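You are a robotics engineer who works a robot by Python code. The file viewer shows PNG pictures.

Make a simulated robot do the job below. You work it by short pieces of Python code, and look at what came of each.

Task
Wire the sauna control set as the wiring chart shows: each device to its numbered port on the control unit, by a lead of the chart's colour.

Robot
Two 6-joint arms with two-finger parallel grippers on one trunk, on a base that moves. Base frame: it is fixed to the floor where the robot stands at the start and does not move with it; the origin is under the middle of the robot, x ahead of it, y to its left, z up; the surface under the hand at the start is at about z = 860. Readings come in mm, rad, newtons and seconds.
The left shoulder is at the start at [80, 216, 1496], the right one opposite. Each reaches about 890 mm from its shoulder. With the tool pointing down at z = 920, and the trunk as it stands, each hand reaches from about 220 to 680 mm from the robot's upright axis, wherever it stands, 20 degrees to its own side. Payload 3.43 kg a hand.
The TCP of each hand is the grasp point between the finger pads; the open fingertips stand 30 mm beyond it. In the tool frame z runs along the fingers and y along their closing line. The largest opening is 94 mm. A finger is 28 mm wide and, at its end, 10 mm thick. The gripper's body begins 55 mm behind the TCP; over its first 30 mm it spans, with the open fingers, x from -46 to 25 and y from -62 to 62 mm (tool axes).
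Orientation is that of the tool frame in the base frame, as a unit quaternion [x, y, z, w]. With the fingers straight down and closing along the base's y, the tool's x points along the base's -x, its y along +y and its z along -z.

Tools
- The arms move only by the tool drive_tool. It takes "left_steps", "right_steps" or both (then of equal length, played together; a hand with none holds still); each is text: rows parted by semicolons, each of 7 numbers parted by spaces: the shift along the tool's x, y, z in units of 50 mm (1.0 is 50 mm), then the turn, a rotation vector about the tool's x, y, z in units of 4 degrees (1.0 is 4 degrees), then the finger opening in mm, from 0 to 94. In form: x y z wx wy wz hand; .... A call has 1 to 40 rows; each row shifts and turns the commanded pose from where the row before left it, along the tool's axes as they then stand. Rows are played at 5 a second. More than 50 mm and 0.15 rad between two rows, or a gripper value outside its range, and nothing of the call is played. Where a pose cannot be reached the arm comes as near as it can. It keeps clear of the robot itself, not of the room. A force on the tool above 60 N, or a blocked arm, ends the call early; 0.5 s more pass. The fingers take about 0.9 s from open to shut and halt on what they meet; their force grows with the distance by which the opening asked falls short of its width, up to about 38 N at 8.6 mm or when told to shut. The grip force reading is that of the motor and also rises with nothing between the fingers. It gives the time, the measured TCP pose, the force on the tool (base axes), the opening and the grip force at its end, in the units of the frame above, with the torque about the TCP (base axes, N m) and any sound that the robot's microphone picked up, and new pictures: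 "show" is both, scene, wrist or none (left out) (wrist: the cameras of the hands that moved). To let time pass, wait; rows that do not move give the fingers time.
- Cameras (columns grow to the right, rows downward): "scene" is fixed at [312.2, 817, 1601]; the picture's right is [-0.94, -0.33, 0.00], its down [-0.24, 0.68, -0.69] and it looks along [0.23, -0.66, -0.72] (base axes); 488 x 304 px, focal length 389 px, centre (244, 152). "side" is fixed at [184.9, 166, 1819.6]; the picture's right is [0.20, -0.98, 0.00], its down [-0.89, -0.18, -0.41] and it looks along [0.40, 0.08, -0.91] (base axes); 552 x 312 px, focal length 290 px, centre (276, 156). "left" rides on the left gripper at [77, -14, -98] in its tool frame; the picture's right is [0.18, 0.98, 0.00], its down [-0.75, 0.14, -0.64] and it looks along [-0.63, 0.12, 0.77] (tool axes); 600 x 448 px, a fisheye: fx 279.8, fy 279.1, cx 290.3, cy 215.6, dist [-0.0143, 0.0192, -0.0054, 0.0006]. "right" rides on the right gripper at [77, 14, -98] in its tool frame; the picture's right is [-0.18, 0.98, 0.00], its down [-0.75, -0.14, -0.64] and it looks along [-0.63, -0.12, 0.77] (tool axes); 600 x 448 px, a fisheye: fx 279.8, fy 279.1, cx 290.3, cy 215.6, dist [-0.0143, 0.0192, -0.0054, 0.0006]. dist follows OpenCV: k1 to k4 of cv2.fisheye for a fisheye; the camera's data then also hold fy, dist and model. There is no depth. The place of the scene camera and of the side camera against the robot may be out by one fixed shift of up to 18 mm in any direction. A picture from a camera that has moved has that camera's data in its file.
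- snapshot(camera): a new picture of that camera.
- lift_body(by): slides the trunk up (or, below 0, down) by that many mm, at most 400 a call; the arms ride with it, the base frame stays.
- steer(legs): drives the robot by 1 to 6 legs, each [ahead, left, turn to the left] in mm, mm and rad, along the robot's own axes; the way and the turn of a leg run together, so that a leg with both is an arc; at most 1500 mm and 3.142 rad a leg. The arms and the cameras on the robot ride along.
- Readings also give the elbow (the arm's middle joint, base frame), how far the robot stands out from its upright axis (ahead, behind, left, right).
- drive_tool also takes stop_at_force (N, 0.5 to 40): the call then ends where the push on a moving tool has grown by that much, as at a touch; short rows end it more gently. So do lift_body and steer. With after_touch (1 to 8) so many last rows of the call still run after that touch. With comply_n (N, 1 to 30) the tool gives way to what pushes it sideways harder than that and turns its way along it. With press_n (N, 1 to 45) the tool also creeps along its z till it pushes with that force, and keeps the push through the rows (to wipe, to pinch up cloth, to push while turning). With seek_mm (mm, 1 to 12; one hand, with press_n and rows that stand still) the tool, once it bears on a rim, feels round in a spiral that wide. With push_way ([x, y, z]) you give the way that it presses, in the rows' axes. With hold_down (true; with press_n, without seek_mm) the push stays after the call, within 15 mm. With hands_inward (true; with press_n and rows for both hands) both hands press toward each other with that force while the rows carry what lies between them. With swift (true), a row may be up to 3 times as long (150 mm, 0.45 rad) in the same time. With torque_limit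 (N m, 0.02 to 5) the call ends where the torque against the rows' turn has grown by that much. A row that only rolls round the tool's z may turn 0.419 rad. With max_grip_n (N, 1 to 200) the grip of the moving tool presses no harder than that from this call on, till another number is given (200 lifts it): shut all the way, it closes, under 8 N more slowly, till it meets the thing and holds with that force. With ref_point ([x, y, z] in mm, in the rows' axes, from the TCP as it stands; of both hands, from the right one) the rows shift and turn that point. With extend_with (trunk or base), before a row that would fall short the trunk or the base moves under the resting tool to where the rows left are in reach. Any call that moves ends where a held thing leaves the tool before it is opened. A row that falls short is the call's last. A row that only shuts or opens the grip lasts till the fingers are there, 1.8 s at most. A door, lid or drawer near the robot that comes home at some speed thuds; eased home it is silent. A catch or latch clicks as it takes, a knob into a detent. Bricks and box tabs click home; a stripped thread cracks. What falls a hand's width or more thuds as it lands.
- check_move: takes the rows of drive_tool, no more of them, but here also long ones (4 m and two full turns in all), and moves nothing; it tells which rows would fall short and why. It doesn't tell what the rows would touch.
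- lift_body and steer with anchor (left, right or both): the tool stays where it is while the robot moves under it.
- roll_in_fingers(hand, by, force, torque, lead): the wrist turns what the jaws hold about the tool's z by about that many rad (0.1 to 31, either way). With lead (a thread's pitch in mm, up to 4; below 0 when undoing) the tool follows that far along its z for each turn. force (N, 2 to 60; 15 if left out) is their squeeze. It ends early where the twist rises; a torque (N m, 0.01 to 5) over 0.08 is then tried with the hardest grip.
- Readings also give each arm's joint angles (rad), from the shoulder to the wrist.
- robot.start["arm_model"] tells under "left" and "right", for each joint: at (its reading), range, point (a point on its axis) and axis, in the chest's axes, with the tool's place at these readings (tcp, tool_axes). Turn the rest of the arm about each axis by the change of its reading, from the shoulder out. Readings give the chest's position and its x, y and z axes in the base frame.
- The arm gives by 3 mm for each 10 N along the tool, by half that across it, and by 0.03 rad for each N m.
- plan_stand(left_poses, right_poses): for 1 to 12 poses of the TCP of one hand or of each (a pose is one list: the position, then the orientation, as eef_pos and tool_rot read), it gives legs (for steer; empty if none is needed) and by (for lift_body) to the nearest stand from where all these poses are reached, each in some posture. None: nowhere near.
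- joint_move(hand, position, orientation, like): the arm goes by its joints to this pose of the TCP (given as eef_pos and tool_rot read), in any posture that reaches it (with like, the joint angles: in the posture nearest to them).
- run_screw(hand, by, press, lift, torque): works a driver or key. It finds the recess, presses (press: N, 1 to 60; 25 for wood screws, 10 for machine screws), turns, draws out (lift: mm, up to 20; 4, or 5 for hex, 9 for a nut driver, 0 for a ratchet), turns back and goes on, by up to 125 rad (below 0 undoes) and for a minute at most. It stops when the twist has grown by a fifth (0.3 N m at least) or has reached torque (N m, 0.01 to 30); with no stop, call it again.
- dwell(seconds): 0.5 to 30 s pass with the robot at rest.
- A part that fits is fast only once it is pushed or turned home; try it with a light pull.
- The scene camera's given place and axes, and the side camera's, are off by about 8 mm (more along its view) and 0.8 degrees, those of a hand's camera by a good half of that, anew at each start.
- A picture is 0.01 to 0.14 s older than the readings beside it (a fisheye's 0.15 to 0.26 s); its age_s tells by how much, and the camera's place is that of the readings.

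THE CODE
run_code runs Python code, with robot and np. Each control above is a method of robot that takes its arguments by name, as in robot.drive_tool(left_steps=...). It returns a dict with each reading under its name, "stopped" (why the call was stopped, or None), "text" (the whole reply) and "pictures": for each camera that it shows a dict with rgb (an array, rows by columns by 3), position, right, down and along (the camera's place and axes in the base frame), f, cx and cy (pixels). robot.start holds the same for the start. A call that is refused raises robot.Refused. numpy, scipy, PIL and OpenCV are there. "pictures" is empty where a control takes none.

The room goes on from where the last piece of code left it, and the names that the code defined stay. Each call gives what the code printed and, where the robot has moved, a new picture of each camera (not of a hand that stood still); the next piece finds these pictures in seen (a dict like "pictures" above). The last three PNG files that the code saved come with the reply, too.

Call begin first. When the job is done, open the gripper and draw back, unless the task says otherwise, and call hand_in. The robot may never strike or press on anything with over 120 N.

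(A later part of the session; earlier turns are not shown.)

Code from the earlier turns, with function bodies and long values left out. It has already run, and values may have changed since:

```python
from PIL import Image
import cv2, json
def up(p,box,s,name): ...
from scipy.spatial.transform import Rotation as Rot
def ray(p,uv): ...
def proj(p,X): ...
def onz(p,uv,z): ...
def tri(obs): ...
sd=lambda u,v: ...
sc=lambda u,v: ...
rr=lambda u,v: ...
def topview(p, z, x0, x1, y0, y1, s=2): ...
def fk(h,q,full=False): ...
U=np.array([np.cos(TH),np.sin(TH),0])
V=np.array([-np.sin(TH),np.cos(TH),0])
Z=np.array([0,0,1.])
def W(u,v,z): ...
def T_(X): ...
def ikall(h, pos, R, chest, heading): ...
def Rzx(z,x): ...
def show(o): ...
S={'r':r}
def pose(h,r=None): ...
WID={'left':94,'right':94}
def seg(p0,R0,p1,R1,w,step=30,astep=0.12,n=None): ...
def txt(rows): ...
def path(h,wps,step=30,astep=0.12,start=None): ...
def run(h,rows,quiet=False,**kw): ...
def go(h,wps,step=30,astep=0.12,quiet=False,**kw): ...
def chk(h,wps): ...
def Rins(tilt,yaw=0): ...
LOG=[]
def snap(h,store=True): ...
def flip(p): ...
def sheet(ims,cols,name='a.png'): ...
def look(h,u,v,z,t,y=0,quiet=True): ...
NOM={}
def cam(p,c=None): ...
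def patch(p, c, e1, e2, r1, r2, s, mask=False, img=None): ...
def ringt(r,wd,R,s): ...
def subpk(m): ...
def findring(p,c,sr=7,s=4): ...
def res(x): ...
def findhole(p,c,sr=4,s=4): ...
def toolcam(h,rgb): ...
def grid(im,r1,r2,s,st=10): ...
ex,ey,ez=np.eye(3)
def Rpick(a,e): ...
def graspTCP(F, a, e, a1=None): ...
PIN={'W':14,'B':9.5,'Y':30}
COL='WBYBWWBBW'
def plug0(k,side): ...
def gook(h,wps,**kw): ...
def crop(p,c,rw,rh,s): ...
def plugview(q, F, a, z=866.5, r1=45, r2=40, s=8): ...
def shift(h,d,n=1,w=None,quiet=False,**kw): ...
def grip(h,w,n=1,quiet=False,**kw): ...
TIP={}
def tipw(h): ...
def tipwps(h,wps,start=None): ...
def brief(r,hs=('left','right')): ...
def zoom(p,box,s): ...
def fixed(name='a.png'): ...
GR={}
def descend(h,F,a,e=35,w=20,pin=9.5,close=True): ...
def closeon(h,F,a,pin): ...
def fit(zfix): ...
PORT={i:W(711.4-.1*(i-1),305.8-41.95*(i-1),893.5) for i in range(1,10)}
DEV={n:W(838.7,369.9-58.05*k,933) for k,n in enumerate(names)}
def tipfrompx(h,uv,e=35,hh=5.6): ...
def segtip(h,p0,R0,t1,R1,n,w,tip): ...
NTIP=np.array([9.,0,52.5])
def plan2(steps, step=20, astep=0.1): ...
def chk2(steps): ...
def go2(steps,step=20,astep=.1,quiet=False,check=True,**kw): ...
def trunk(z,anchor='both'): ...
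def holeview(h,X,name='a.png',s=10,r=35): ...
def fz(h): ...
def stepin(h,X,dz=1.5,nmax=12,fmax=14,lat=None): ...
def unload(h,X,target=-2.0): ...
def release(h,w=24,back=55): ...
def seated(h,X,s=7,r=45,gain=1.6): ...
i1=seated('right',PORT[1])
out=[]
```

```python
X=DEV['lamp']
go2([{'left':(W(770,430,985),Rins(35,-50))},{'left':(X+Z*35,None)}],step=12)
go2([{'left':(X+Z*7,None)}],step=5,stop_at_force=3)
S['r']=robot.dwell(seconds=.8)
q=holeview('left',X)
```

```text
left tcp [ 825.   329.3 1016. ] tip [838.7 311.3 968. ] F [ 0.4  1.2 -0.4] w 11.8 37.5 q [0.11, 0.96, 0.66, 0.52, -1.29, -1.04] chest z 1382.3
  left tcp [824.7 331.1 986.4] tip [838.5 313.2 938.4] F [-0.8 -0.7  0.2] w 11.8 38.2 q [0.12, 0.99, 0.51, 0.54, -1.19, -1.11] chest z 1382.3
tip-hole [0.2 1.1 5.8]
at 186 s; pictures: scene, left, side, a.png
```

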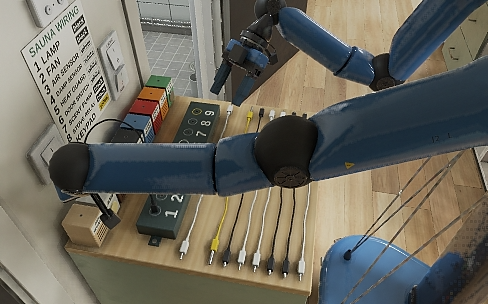

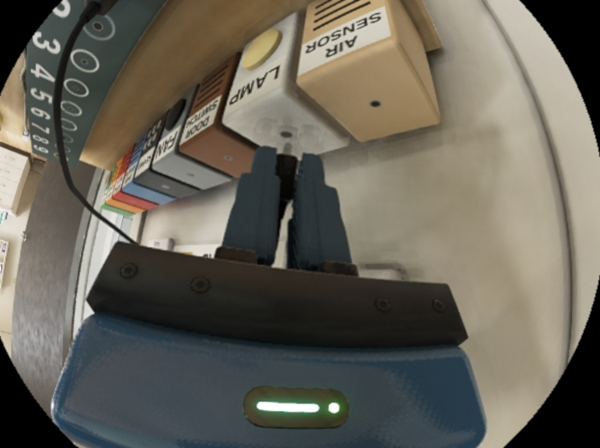

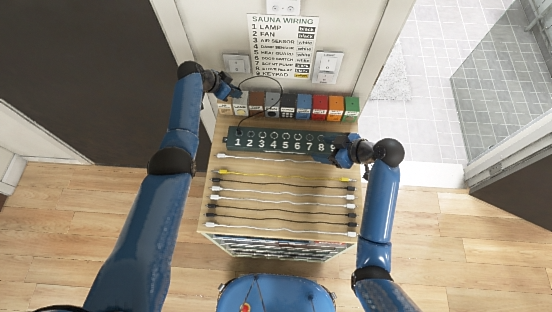

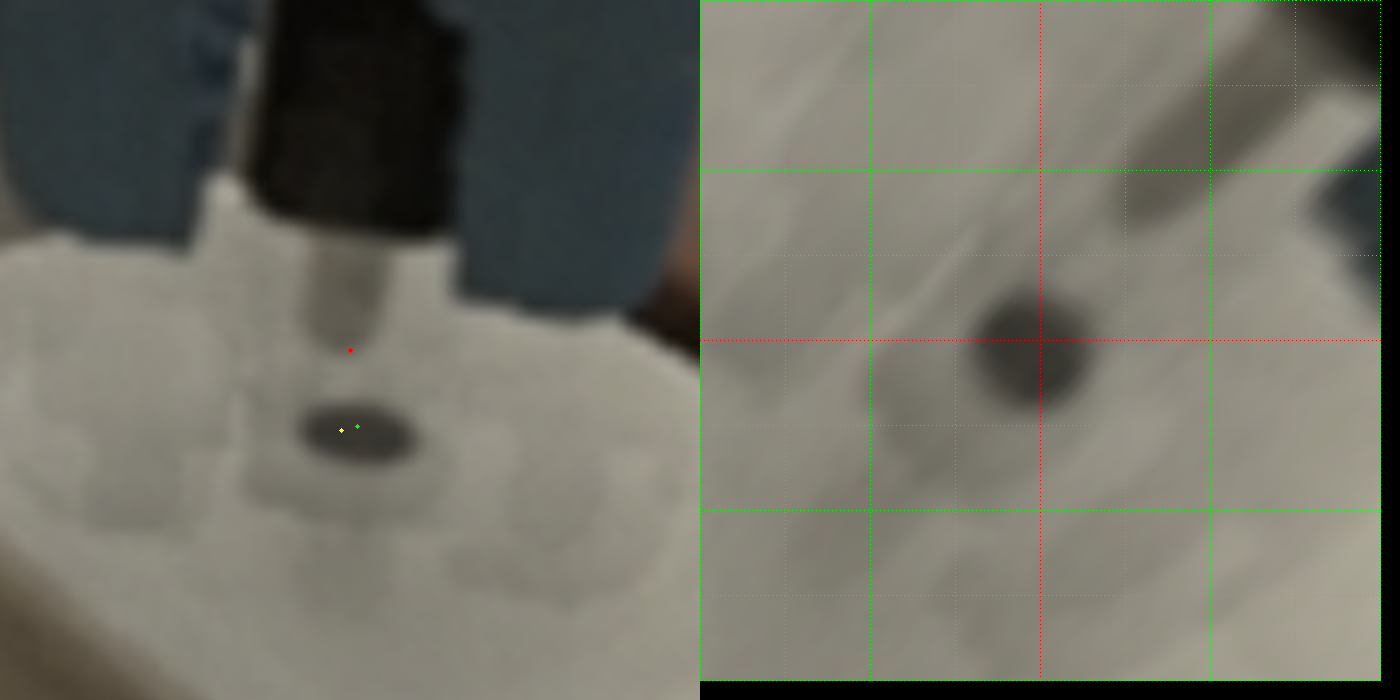

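```python
TIP['left'][1]=-0.4
def camtool(h,q):
    # tool pose as implied by this picture's own camera data
    t,Rc=NOM[h];R=np.stack([q['right'],q['down'],q['along']],1)@Rc.T;return q['position']-R@t,R
def align(h,X,ring=False,apply=True):
    q=snap(h,False);p,R=camtool(h,q);t=p+R@TIP[h]
    s=5;sr=3.5
    im=patch(q,X,-V,-U,16+sr,16+sr,s).astype(np.float32).mean(-1)
    if ring:
        T=ringt(12.3,1.1,16,s);m=cv2.matchTemplate(im,T,cv2.TM_CCOEFF_NORMED)
    else:
        im=patch(q,X,-V,-U,9+sr,9+sr,s).astype(np.float32);bg=np.median(im.reshape(-1,3),0);d=np.linalg.norm(im-bg,axis=-1)
        N=int(4.5*s);c0=im.shape[0]//2;n=int(sr*s);m=np.zeros((2*n+1,)*2,np.float32)
        for j in range(-n,n+1):
            for i in range(-n,n+1):
                w=d[c0+j-N:c0+j+N+1,c0+i-N:c0+i+N+1];w=w-w.mean();m[j+n,i+n]=(w*w[::-1,::-1]).sum()/((w*w).sum()+1e-6)
    k=subpk(m);c0=(m.shape[0]-1)/2
    if k is None or k[2]<.45: print('hole not found',k);Hh=X
    else: Hh=X-V*(k[0]-c0)/s-U*(k[1]-c0)/s
    view=X-cam(q)['position'];view[2]=0;view/=np.linalg.norm(view)
    d=Hh-X;d=d-view*(d@view)*.6
    corr=X+d-t;corr[2]=0
    print('hole seen',T_(Hh-X)[:2],'score %.2f'%(k[2] if k else 0),'corr',T_(corr)[:2],'height %.1f'%(t[2]-X[2]))
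    if apply and np.linalg.norm(corr)<5: shift(h,corr,quiet=True)
    return k is not None and k[2]>=.45
def heard(r): return [s for s in r['text'].split('\n') if 'heard' in s]
def push(h,X,pin,fmax=22,fhome=15,dz=1.5,verbose=True):
    r=shift(h,-Z*12,n=15,stop_at_force=2.5,quiet=True) if False else run(h,seg(pose(h)[0],pose(h)[1],pose(h)[0]-Z*9,pose(h)[1],WID[h],n=10),True,stop_at_force=3)
    snapd=False;f=fz(h);log=[]
    for i in range(45):
        d=X[2]-tipw(h)[2];log.append('%.1f/%.0f(%.0f,%.0f)'%(d,f[2],f[0],f[1]))
        if snapd and f[2]>fhome: break
        if f[2]>fmax or (f[2]>7 and d<1.0): break
        l=np.clip(f[:2]*0.12,-.6,.6)
        r=shift(h,U*l[0]+V*l[1]-Z*dz,quiet=True);f=fz(h)
        hs=heard(r)+heard(S['r'])
        if hs: log.append(str(hs));snapd=snapd or 'snap' in str(hs) or 'click' in str(hs)
        if r['stopped']: break
    print('depth/F:',' '.join(log));d=X[2]-tipw(h)[2]
    return snapd and d>pin-2.2
align('left',X);S['r']=robot.dwell(seconds=.6);q1=holeview('left',X,None)
ok=push('left',X,9.5);print(ok)
q2=holeview('left',X,None);sheet([q1[1],q2[1]],2)
```

```text
hole seen [-0.6  0.7] score 0.98 corr [-1.5 -0.8] height 5.2
tip-hole [-0.3  1.4  5.5]
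depth/F: 1.3/2(-0,-2) 2.8/3(-1,-2) 3.0/4(-1,-1) 3.3/6(-1,-1) 4.2/7(-2,-1) 4.5/9(-1,-1) 5.4/11(-1,-0) ['heard: snap'] 7.3/9(-0,-1) 9.2/9(0,-1) 9.2/10(-2,-1) 9.3/14(-4,-0) 9.3/15(-3,-1) 9.3/17(-3,1)
True
tip-hole [-0.7 -0.9 -9.3]
at 202 s; pictures: scene, right, left, side, a.png
```

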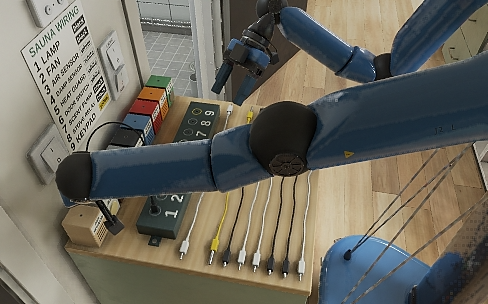

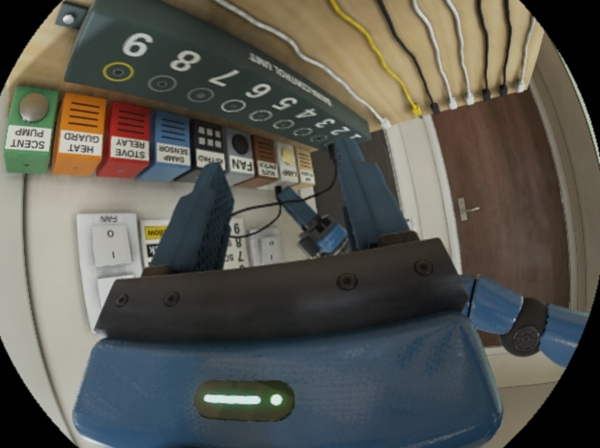

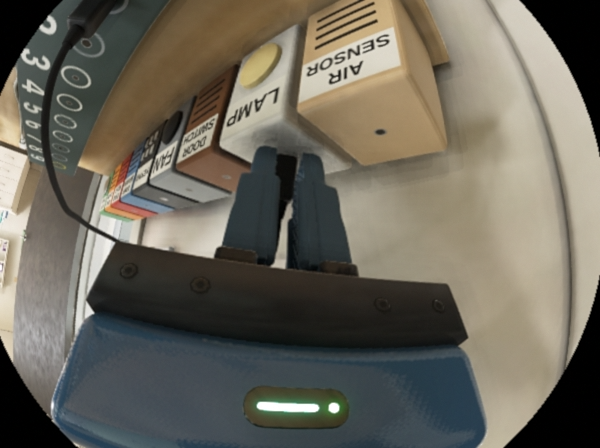

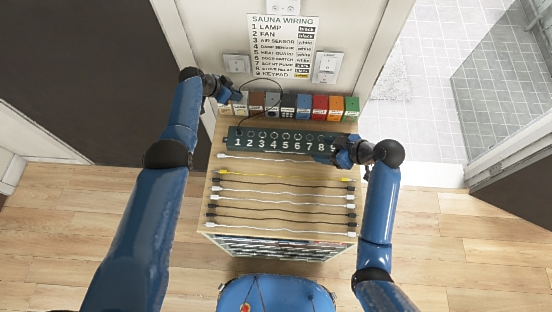

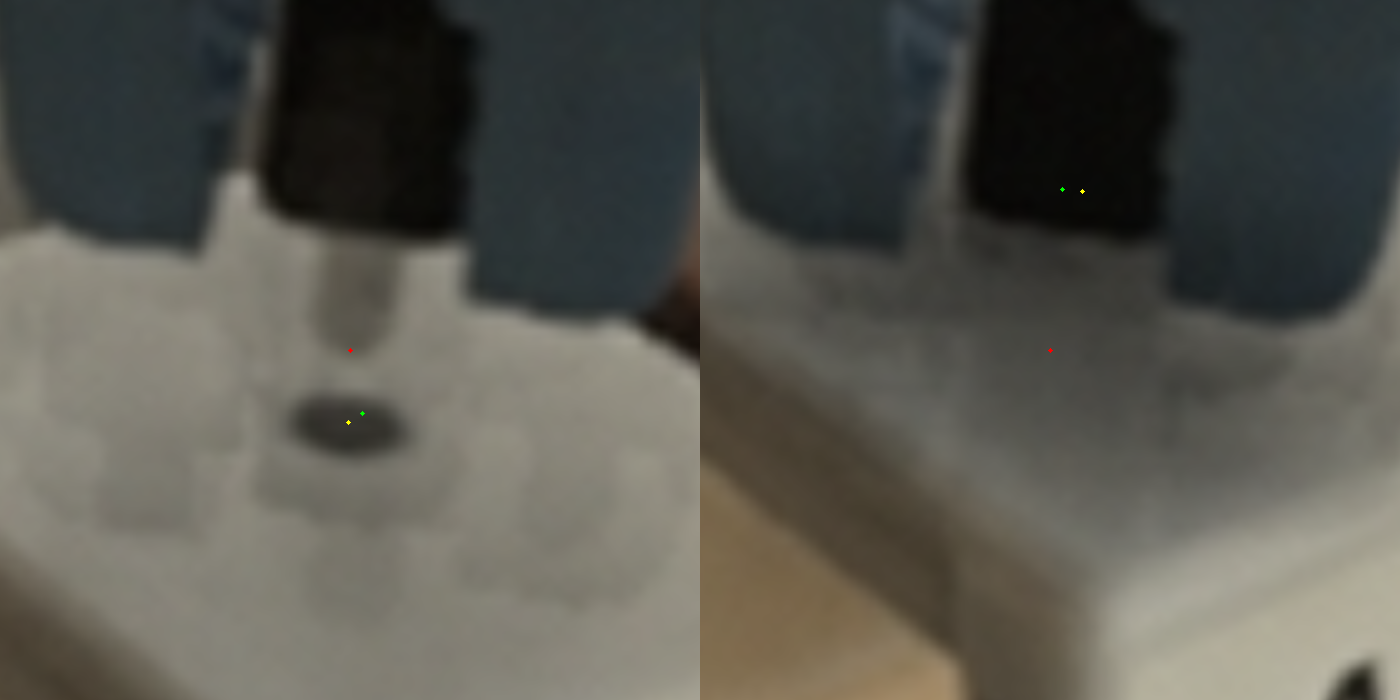

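```python
unload('left',X);release('left');i1=seated('left',X)
go2([{'left':(W(700,480,1000),Rins(35,-40))}])
go2([{'left':(W(560,470,980),Rins(35,-20)),'right':(W(520,-150,980),Rins(35,20),30)}])
S['r']=robot.dwell(seconds=1)
Image.fromarray(i1).save('b.png');fixed();
```

```text
unloaded F [ 1.4  1.1 -4.1] tip [-0.9 -0.8 -9.1]
F before release [ 0.2 -0.5  3. ]
  left tcp [ 802.8  353.6 1015.5] tip [817.4 336.2 967.6] F [-1.4  0.2  0.7] w 23.6 0.0 q [0.16, 0.86, 0.86, 0.52, -1.39, -1.03] chest z 1381.6
  left tcp [ 681.5  495.4 1049.9]  F [-0.3 -0.5  0.5] w 23.6 0.0 q [0.44, 0.58, 1.49, 0.56, -1.75, -0.95] chest z 1381.7
  left tcp [ 541.2  478.4 1028.3]  F [-0.1  1.1  0. ] w 23.6 0.1 q [0.5, 0.14, 2.11, 0.46, -1.78, -0.64] chest z 1381.6
  right tcp [ 498.3 -155.9 1027.2]  F [ 0.9  0.9 -0.3] w 29.4 0.1 q [0.39, -0.02, 2.3, 0.41, -1.77, -0.56] chest z 1381.6
at 221 s; pictures: scene, right, left, side, b.png, a.png
```

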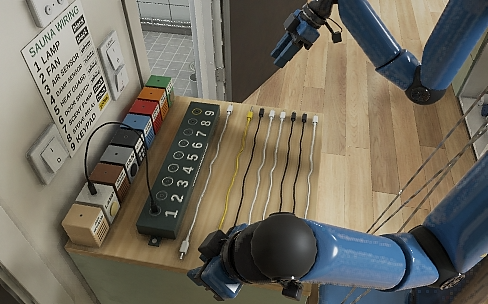

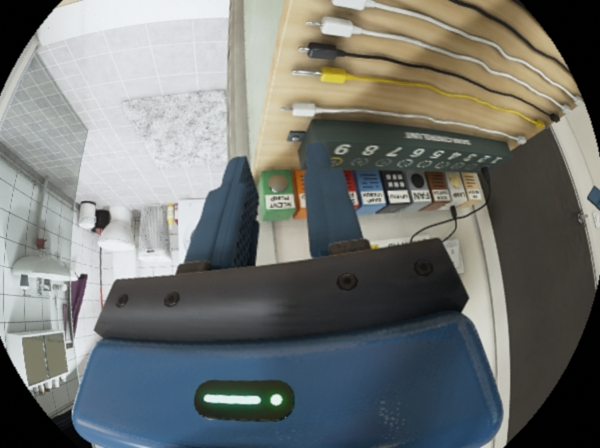

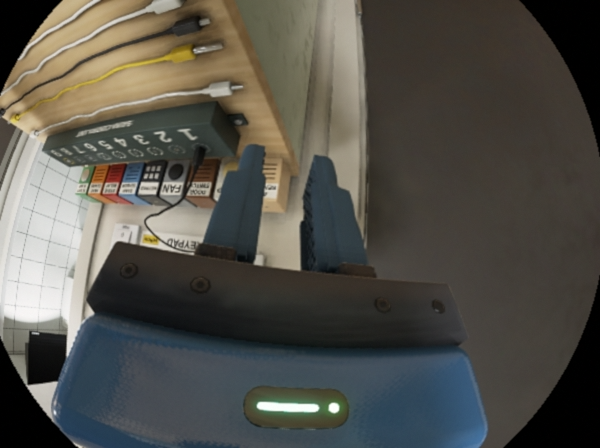

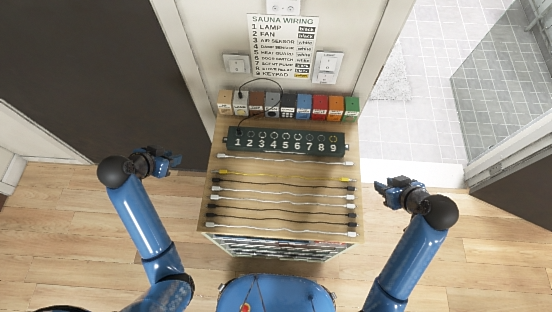

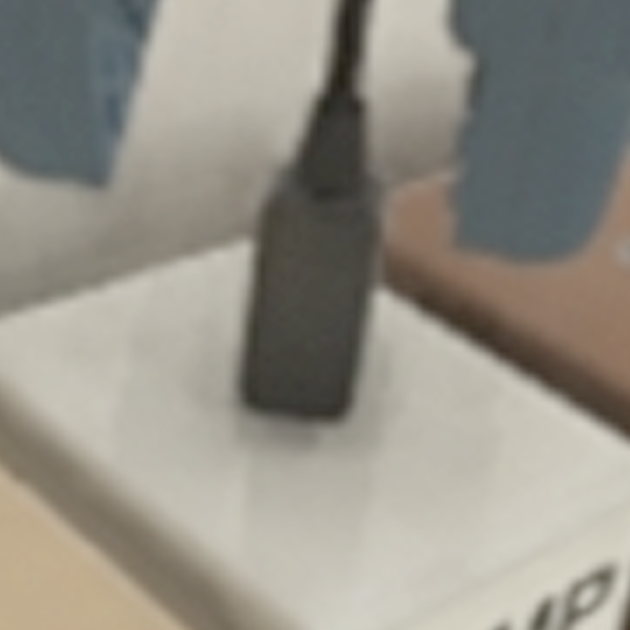

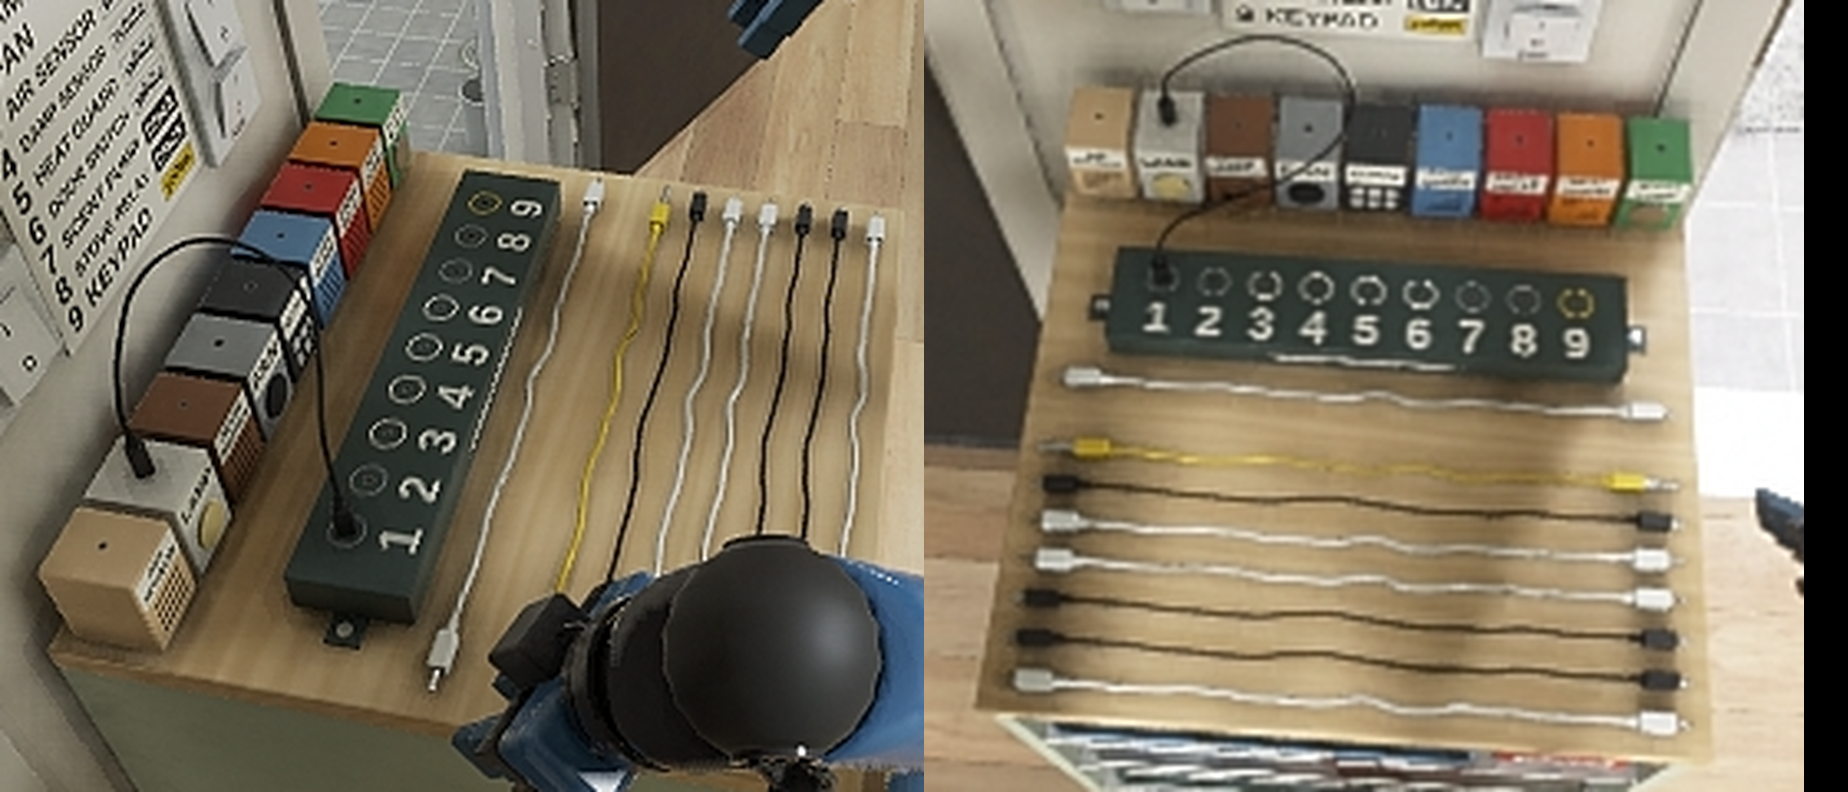

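```python
trunk(1420)
def plug0(k,side):
    s=1 if side=='left' else -1
    return W(629.8-30.1*k,138+s*(253-PIN[COL[k]]),866.5),V*s
FF={h:plug0(0,h) for h in('left','right')}
def hov(h,F,a,e,dz,w):
    p,R=graspTCP(F,a,e);return (p+Z*dz+R@TIP.get(h,NTIP),R,w)
go2([{h:hov(h,FF[h][0]-U*20,FF[h][1],80,90,36) for h in FF},{h:hov(h,*FF[h],80,40,36) for h in FF}])
S['r']=robot.dwell(seconds=.6)
sheet([plugview(snap(h,False),*FF[h],867) for h in FF],2)
```

```text
left tcp [ 541.3  478.2 1027.8]  F [ 0.   0.8 -1.1] w 23.6 0.1 q [0.5, 0.08, 2.04, 0.45, -1.67, -0.69] chest z 1420.0
  right tcp [ 498.3 -156.  1027. ]  F [ 0.1 -0.   0.6] w 29.4 0.0 q [0.39, -0.08, 2.22, 0.4, -1.65, -0.61] chest z 1420.0
  left tcp [629.6 352.9 933.7]  F [-0.2 -0.1  0. ] w 36.0 0.0 q [-0.06, 0.47, 1.28, -0.18, -1.76, -1.54] chest z 1420.0
  right tcp [629.4 -76.1 931.7]  F [-0.5 -0.3  0. ] w 36.0 0.1 q [-0.08, 0.48, 1.27, -0.18, -1.76, -1.52] chest z 1420.0
at 227 s; pictures: scene, right, left, side, a.png
```

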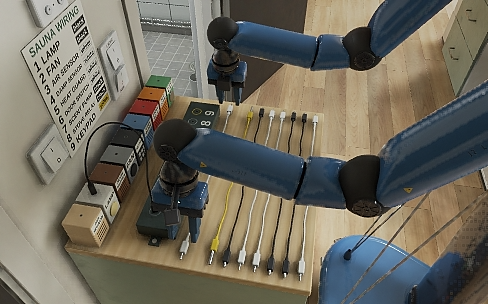

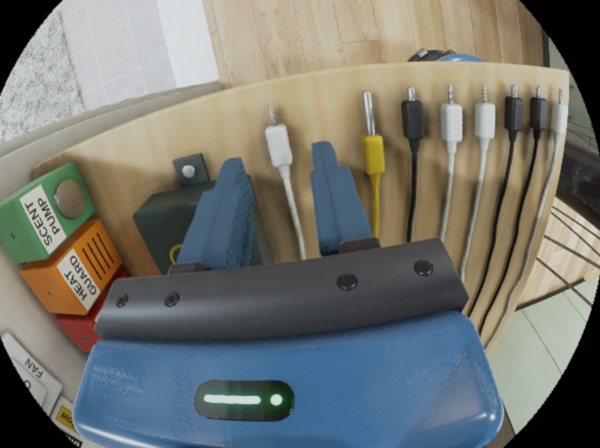

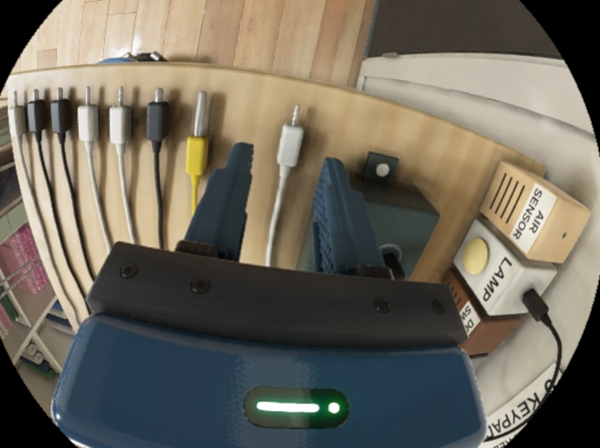

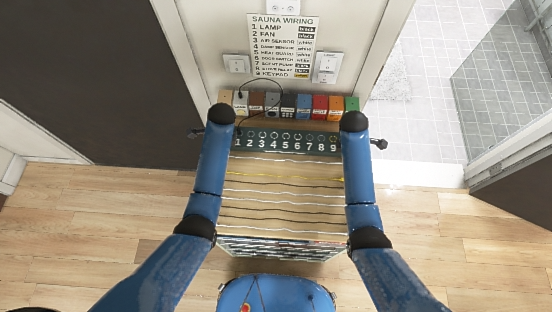

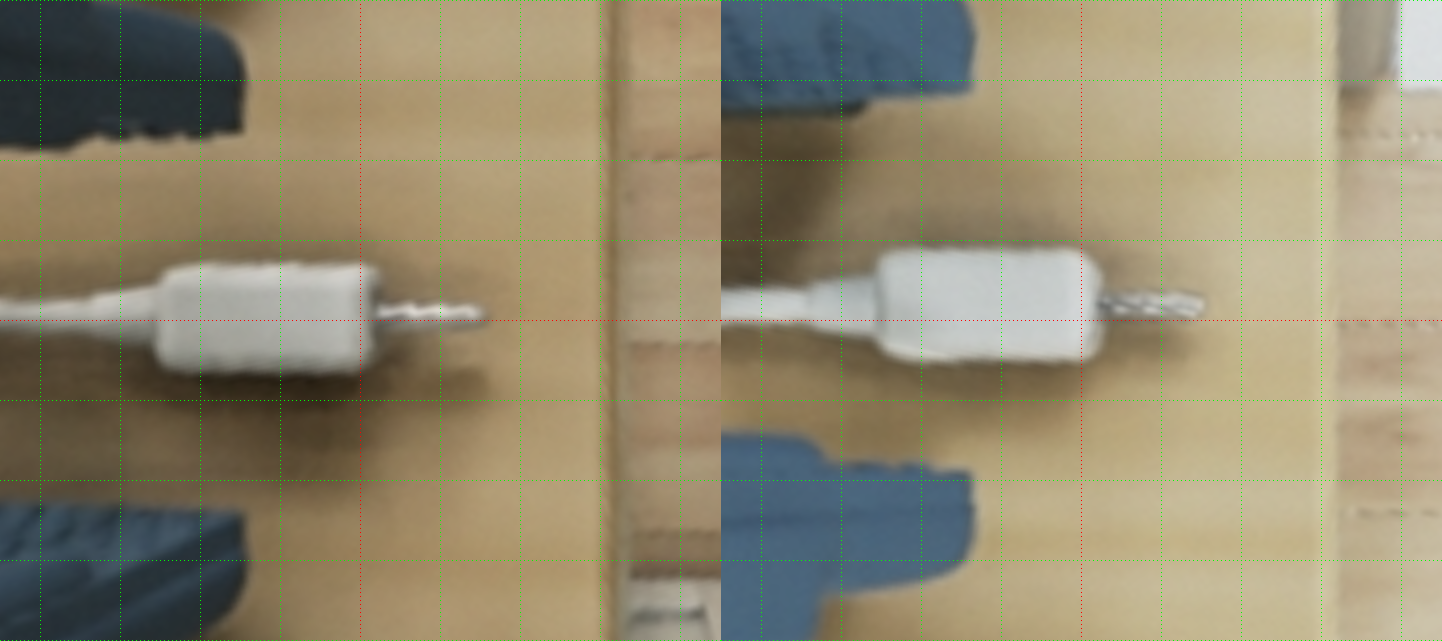

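```python
FF['left']=(FF['left'][0]+V*1.5-U*.5,V);FF['right']=(FF['right'][0]-V*1.5+U*1.2,-V)
def both(d=None,w=None,n=1,hs=('left','right'),**kw):
    rows={}
    for h in hs:
        p,R=pose(h);dd=np.zeros(3) if d is None else (d[h] if isinstance(d,dict) else d)
        rows[h]=seg(p,R,p+dd,R,WID[h] if w is None else w,n=n)
    r=robot.drive_tool(**{h+'_steps':txt(rows[h]) for h in rows},**kw);S['r']=r
    for h in hs: WID[h]=rows[h][-1][6]
    if r['stopped']: brief(r,hs)
    return r
both(w=20,n=2)
go2([{h:hov(h,*FF[h],80,2,20) for h in FF}],step=4,stop_at_force=4)
both(w=0,n=2);brief(S['r'])
both(Z*2,n=1);both(-U*28,n=7,stop_at_force=5);both(-Z*2,n=2,stop_at_force=4)
both(w=20,n=2);both(Z*40,n=4);both(w=36,n=2)
S['r']=robot.dwell(seconds=.6)
FF={h:(FF[h][0]-U*28,FF[h][1]) for h in FF}
sheet([plugview(snap(h,False),*FF[h],867) for h in FF],2)
```

```text
left tcp [628.5 356.5 894.1]  F [-0.6  0.3 -0.3] w 19.8 0.1 q [-0.05, 0.46, 1.17, -0.17, -1.64, -1.53] chest z 1420.0
  right tcp [632.5 -79.4 894.3]  F [-1.1  0.2  1. ] w 19.9 0.1 q [-0.07, 0.48, 1.16, -0.17, -1.64, -1.51] chest z 1420.0
  left tcp [629.8 356.1 891.7]  F [-0.3  0.3  0.3] w 11.8 37.9 q [-0.05, 0.46, 1.17, -0.17, -1.64, -1.53] chest z 1420.0
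  right tcp [632.8 -79.5 894.8]  F [ 0.5  0.6 -0.2] w 11.7 37.9 q [-0.07, 0.48, 1.16, -0.17, -1.64, -1.51] chest z 1420.0
at 239 s; pictures: scene, right, left, side, a.png
```

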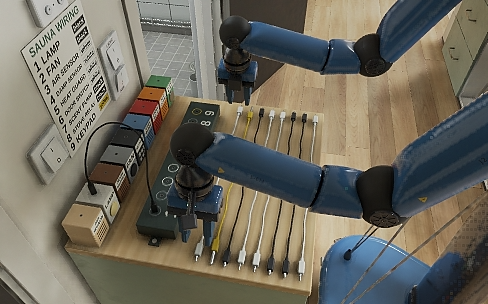

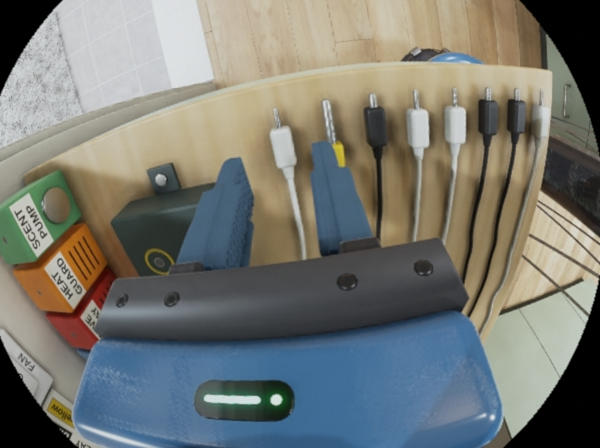

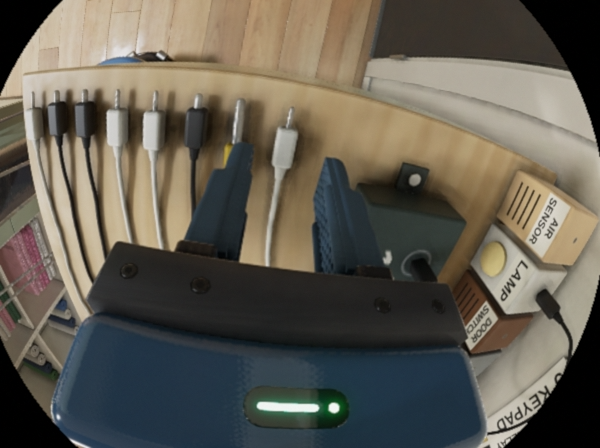

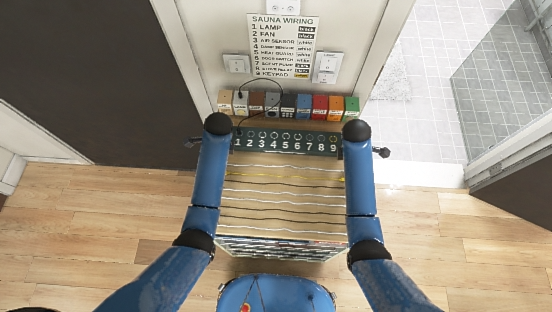

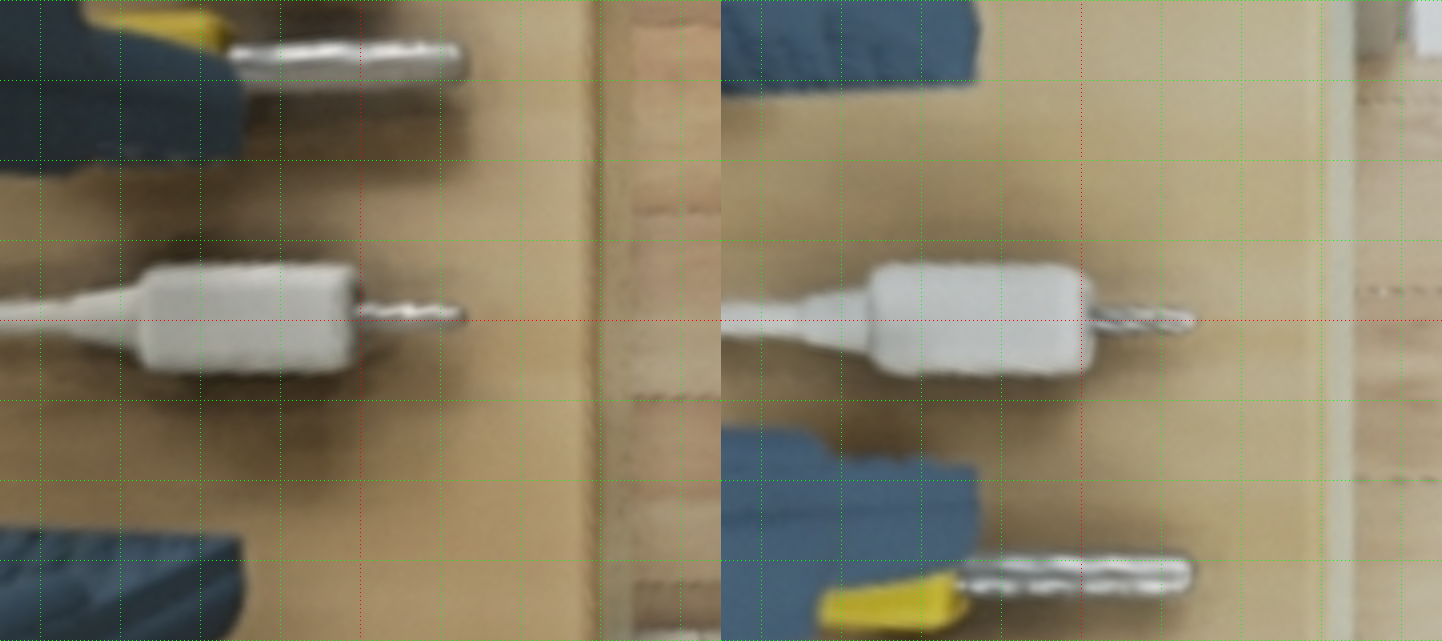

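```python
SG={'left':1,'right':-1}
def other(h): return 'right' if h=='left' else 'left'
def hoverpick(h,F,a,via=True,e=35):
    s=SG[h];u=F@U
    st=[{h:(W(u-20,F@V,965),Rpick(a,65),34)}] if via else []
    go2(st+[{h:hov(h,F,a,e,45,34)},{h:hov(h,F,a,e,25,34)}],quiet=True)
    S['r']=robot.dwell(seconds=.6);brief(S['r'],(h,));return plugview(snap(h,False),F,a,866.3)
def descend(h,F,a,e=35,w=20,pin=9.5):
    p,R=graspTCP(F,a,e)
    grip(h,w,2,quiet=True)
    go(h,[(p+Z*16,R)],step=6,quiet=True)
    p0,R0=pose(h)
    r=run(h,seg(p0,R0,p0-Z*11,R0,w,n=3)+seg(p0,R0,p0-Z*9,R0,w,n=9),True,stop_at_force=3) if False else robot.drive_tool(**{h+'_steps':txt(seg(p0,R0,p0-Z*11,R0,w,n=4)+seg(p0,R0,p0-Z*10,R0,w,n=10))},stop_at_force=3)
    S['r']=r;t,Rr=pose(h);cz=(t+30*Rr[:,2]-13.5*Rr[:,0])[2];print('corner z %.1f'%cz,r['stopped'] is not None)
    if cz>862.5 or not r['stopped']: raise RuntimeError('odd touch')
    shift(h,Z*0.4,quiet=True);grip(h,0,2,quiet=True);S['r']=robot.dwell(seconds=.6)
    t,Rr=pose(h);GR[h]=dict(t=t,R=Rr,a=a,F=F,q=snap(h,False),pin=pin,e=e)
    TIP[h]=Rr.T@(np.array([F[0],F[1],866.])+a*pin-t);TIP[h][1]=YOFF[h]
    er=np.radians(e);n=np.array([np.cos(er),0,-np.sin(er)]);TIP[h]+=n*(5.6-n@(TIP[h]-np.array([-13.5,0,30])))
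    print('width',S['r'][h+'_width'],'TIP',TIP[h])
    if abs(S['r'][h+'_width']-11.8)>1.2: raise RuntimeError('odd width')
YOFF={'left':-.4,'right':.2}
def tipview(h,q=None,s=10,r=30):
    q=q or snap(h,False);tc=cam(toolcam(h,None));tp=proj(tc,TIP[h]);im=crop(q,tp,r,r,s)
    er=np.radians(GR[h]['e']);ax=np.array([np.sin(er),0,np.cos(er)])
    for d in range(-6,7,2):
        for y in(-5,5):
            uv=proj(tc,TIP[h]+ax*d+ey*y);cv2.circle(im,(int(round((tp[0]+r-uv[0])*s)),int(round((tp[1]+r-uv[1])*s))),2,(255,0,0) if d==0 else (0,255,0),-1)
    cv2.circle(im,(r*s,r*s),2,(255,0,0),-1);return im
def tipadj(h,da,dy=0):
    er=np.radians(GR[h]['e']);TIP[h]=TIP[h]+da*np.array([np.sin(er),0,np.cos(er)])+ey*dy
def turnfirst(h,vend=190):
    s=SG[h];t=tipw(h);u=t@U;R0=pose(h)[1];R1=Rins(35,-45*s);Rm=R0@Rot.from_rotvec(Rot.from_matrix(R0.T@R1).as_rotvec()/2).as_matrix()
    go2([{h:(t+Z*45-V*s*2,None)},{h:(W(u-4,138+s*(vend+42),915),Rm)},{h:(W(u-10,138+s*vend,920),R1)}],step=12,astep=.09)
def turnsecond(h):
    s=SG[h];t=tipw(h);u=t@U
    go2([{h:(t+Z*50,None)},{h:(W(u-10,138-s*-150,930),Rins(35,-45*s))}],step=15,astep=.09)
go2([{'right':(W(560,-190,980),Rins(35,45))}],quiet=True)
trunk(1410)
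F,a=FF['left'];F=F-V*.5-U*.4
im=hoverpick('left',F,a,False)
descend('left',F,a,pin=14);i1=tipview('left',GR['left']['q'])
turnfirst('left')
F,a=FF['right'];F=F+V*16
i2=hoverpick('right',F,a)
sheet([im,i1,i2],3)
```

```text
left tcp [600.5 355.7 933.3]  F [ 0.7 -0.1 -0.4] w 35.6 0.0 q [-0.06, 0.38, 1.45, -0.18, -1.84, -1.56] chest z 1410.9
  right tcp [ 542.8 -207.3 1028.3]  F [ 1.1 -0.6 -0.4] w 35.9 0.1 q [0.54, 0.2, 1.92, 0.62, -1.88, -1.05] chest z 1410.9
  left tcp [600.6 341.2 913.5]  F [ 0.6  0.9 -0.3] w 33.7 0.0 q [-0.35, 0.5, 0.93, -0.91, -1.77, -1.25] chest z 1411.0
corner z 860.4 True
width 11.9 TIP [10.7 -0.4 54.8]
  left tcp [573.5 345.1 971.2] tip [589.3 328.6 920.2] F [-0.5 -0.1 -0.4] w 11.9 38.1 q [0.22, 0.11, 1.84, 0.51, -1.59, -0.9] chest z 1409.6
Traceback (most recent call last):
  File "code39", line 46, in <module>
    i2=hoverpick('right',F,a)
  File "code39", line 7, in hoverpick
    go2(st+[{h:hov(h,F,a,e,45,34)},{h:hov(h,F,a,e,25,34)}],quiet=True)
    ~~~^^^^^^^^^^^^^^^^^^^^^^^^^^^^^^^^^^^^^^^^^^^^^^^^^^^^^^^^^^^^^^^
  File "code27", line 29, in go2
    if 'every row' not in t: raise RuntimeError(t)
                             ^^^^^^^^^^^^^^^^^^^^^
RuntimeError: right hand would fall short: row 2, 3, 4, 5 (row 2: joint 5 at its end (1 is at the shoulder); short by 5.0 mm and 0.035 rad; another posture of the arm reaches the last pose; with extend_with the robot looks for a place from which the rows are in reach)
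at 257 s; pictures: scene, right, left, side
```

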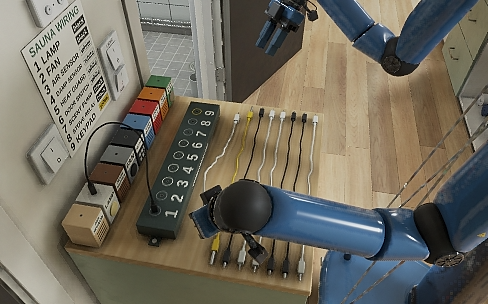

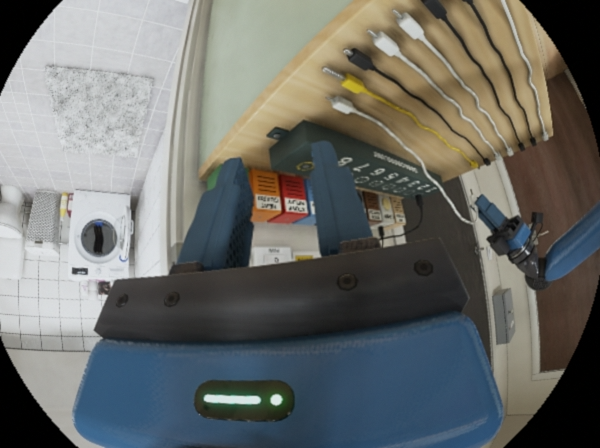

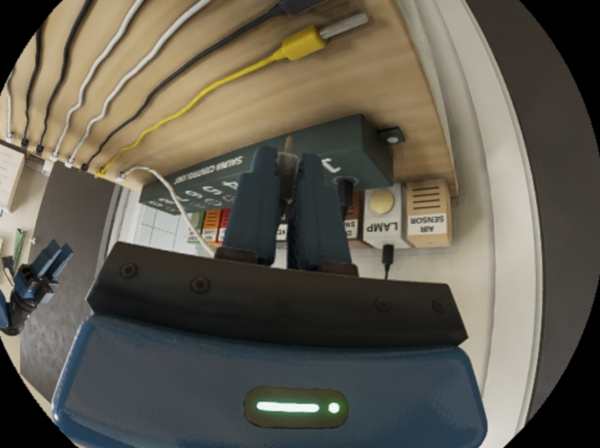

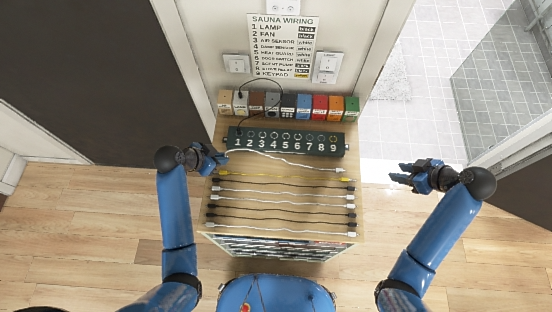

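```python
def hoverpick(h,F,a,via=True,e=35,dz=25):
    s=SG[h];u=F@U
    st=[{h:(W(u-20,F@V-s*20,925),Rins(35,-30*s),34)}] if via else []
    go2(st+[{h:hov(h,F,a,e,dz+20,34)},{h:hov(h,F,a,e,dz,34)}],quiet=True)
    S['r']=robot.dwell(seconds=.6);brief(S['r'],(h,));return plugview(snap(h,False),F,a,866.3)
F=FF['right'][0]+V*28
i2=hoverpick('right',F,a)
sheet([im,i1,i2],3)
```

```text
right tcp [602.3 -36.8 914.6]  F [-0.1 -0.1 -0.3] w 34.0 0.0 q [-0.42, 0.57, 0.82, -0.87, -1.79, -1.17] chest z 1410.7
at 263 s; pictures: scene, right, side
```

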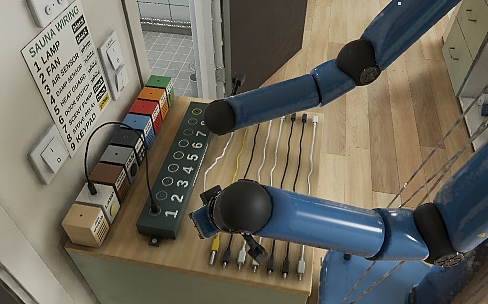

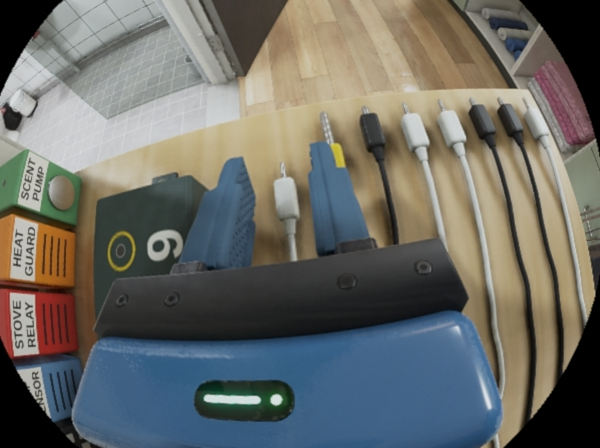

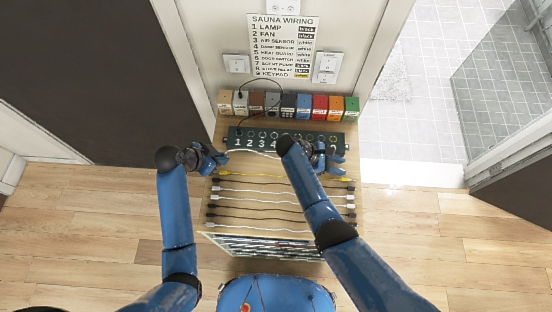

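```python
sheet([i1,i2],2)
```

```text
at 263 s; pictures: a.png
```

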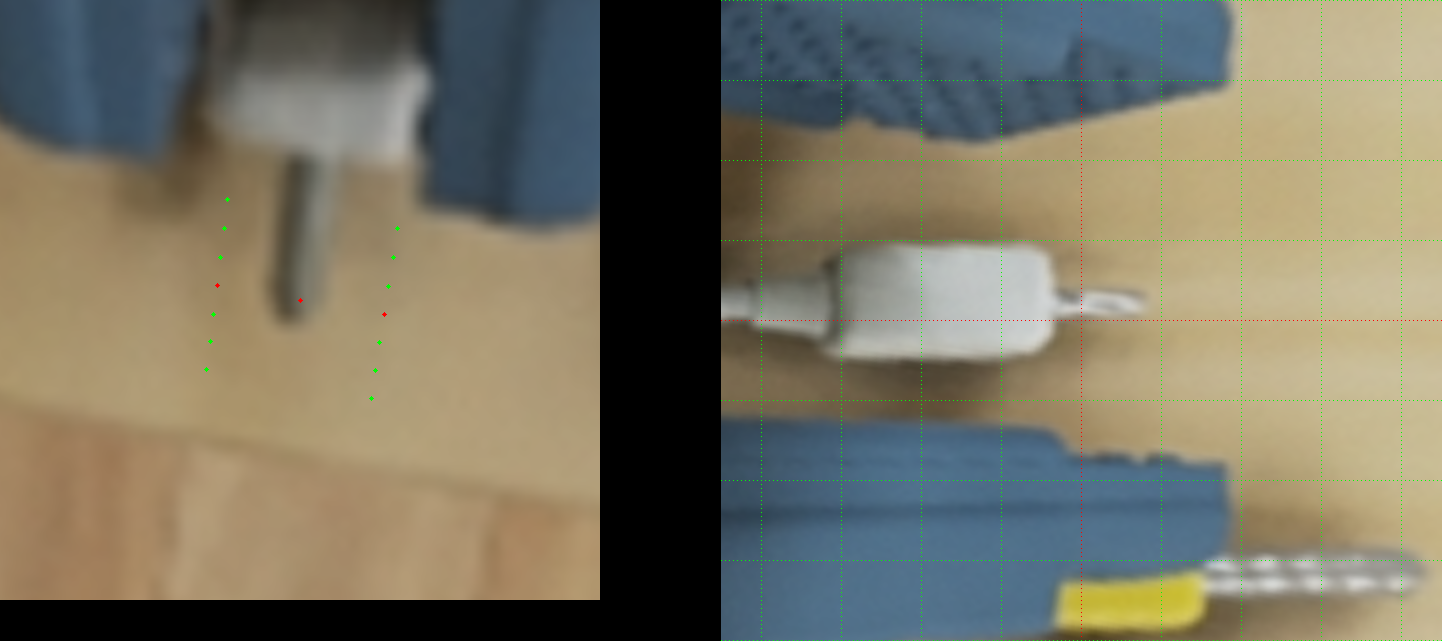

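```python
tipadj('left',1.6,.2)
F=F-a*6+U*2.2
descend('right',F,a,pin=14);i2=tipview('right',GR['right']['q'])
def turnsecond(h):
    s=SG[h];t=tipw(h);u=t@U
    go2([{h:(t+Z*45,None)},{h:(W(u-10,138+s*140,925),Rins(35,-45*s))}],step=15,astep=.09,quiet=True)
turnsecond('right')
trunk(1375)
X=DEV['air']
go2([{'left':(W(620,400,975),Rins(35,-35)),'right':(W(600,100,965),Rins(35,30))},
     {'left':(W(770,440,980),Rins(35,-40)),'right':(W(640,190,965),Rins(35,40))},
     {'left':(X+Z*30,None)}],step=15)
go2([{'left':(X+Z*6,None)}],step=5,stop_at_force=3)
S['r']=robot.dwell(seconds=.6)
align('left',X);S['r']=robot.dwell(seconds=.6);q1=holeview('left',X,None)
sheet([i2,q1[1]],2)
```

```text
corner z 860.9 True
width 12.1 TIP [10.8  0.2 55. ]
  left tcp [573.9 345.2 971.4] tip [589.8 328.8 918.8] F [ 0.3 -0.1 -0.5] w 11.9 38.2 q [0.22, 0.14, 1.92, 0.51, -1.68, -0.84] chest z 1375.5
  right tcp [579.7 -17.4 977.1] tip [595.2  -1.5 925.6] F [ 0.4 -0.1 -0.3] w 12.1 38.6 q [0.04, 0.14, 1.94, 0.43, -1.64, -0.7] chest z 1375.5
  left tcp [ 821.4  384.4 1013.9] tip [838.6 369.4 961.3] F [-0.  -0.9 -0.8] w 11.9 37.9 q [0.18, 0.89, 0.81, 0.48, -1.31, -0.9] chest z 1375.5
  right tcp [ 622.7  175.3 1015.7] tip [640.  189.9 964.4] F [-0.3 -0.1  0.1] w 12.1 38.1 q [-0.41, 0.37, 1.75, 0.16, -1.52, -0.24] chest z 1375.5
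  left tcp [821.3 385.1 992. ] tip [838.5 370.2 939.4] F [ 0.1 -0.7 -0.1] w 11.9 38.1 q [0.18, 0.9, 0.73, 0.48, -1.25, -0.94] chest z 1375.5
hole seen [ 0.9 -0.4] score 0.98 corr [-0.5 -0.7] height 6.4
tip-hole [-0.8 -0.4  6.4]
at 285 s; pictures: scene, right, left, side, a.png
```

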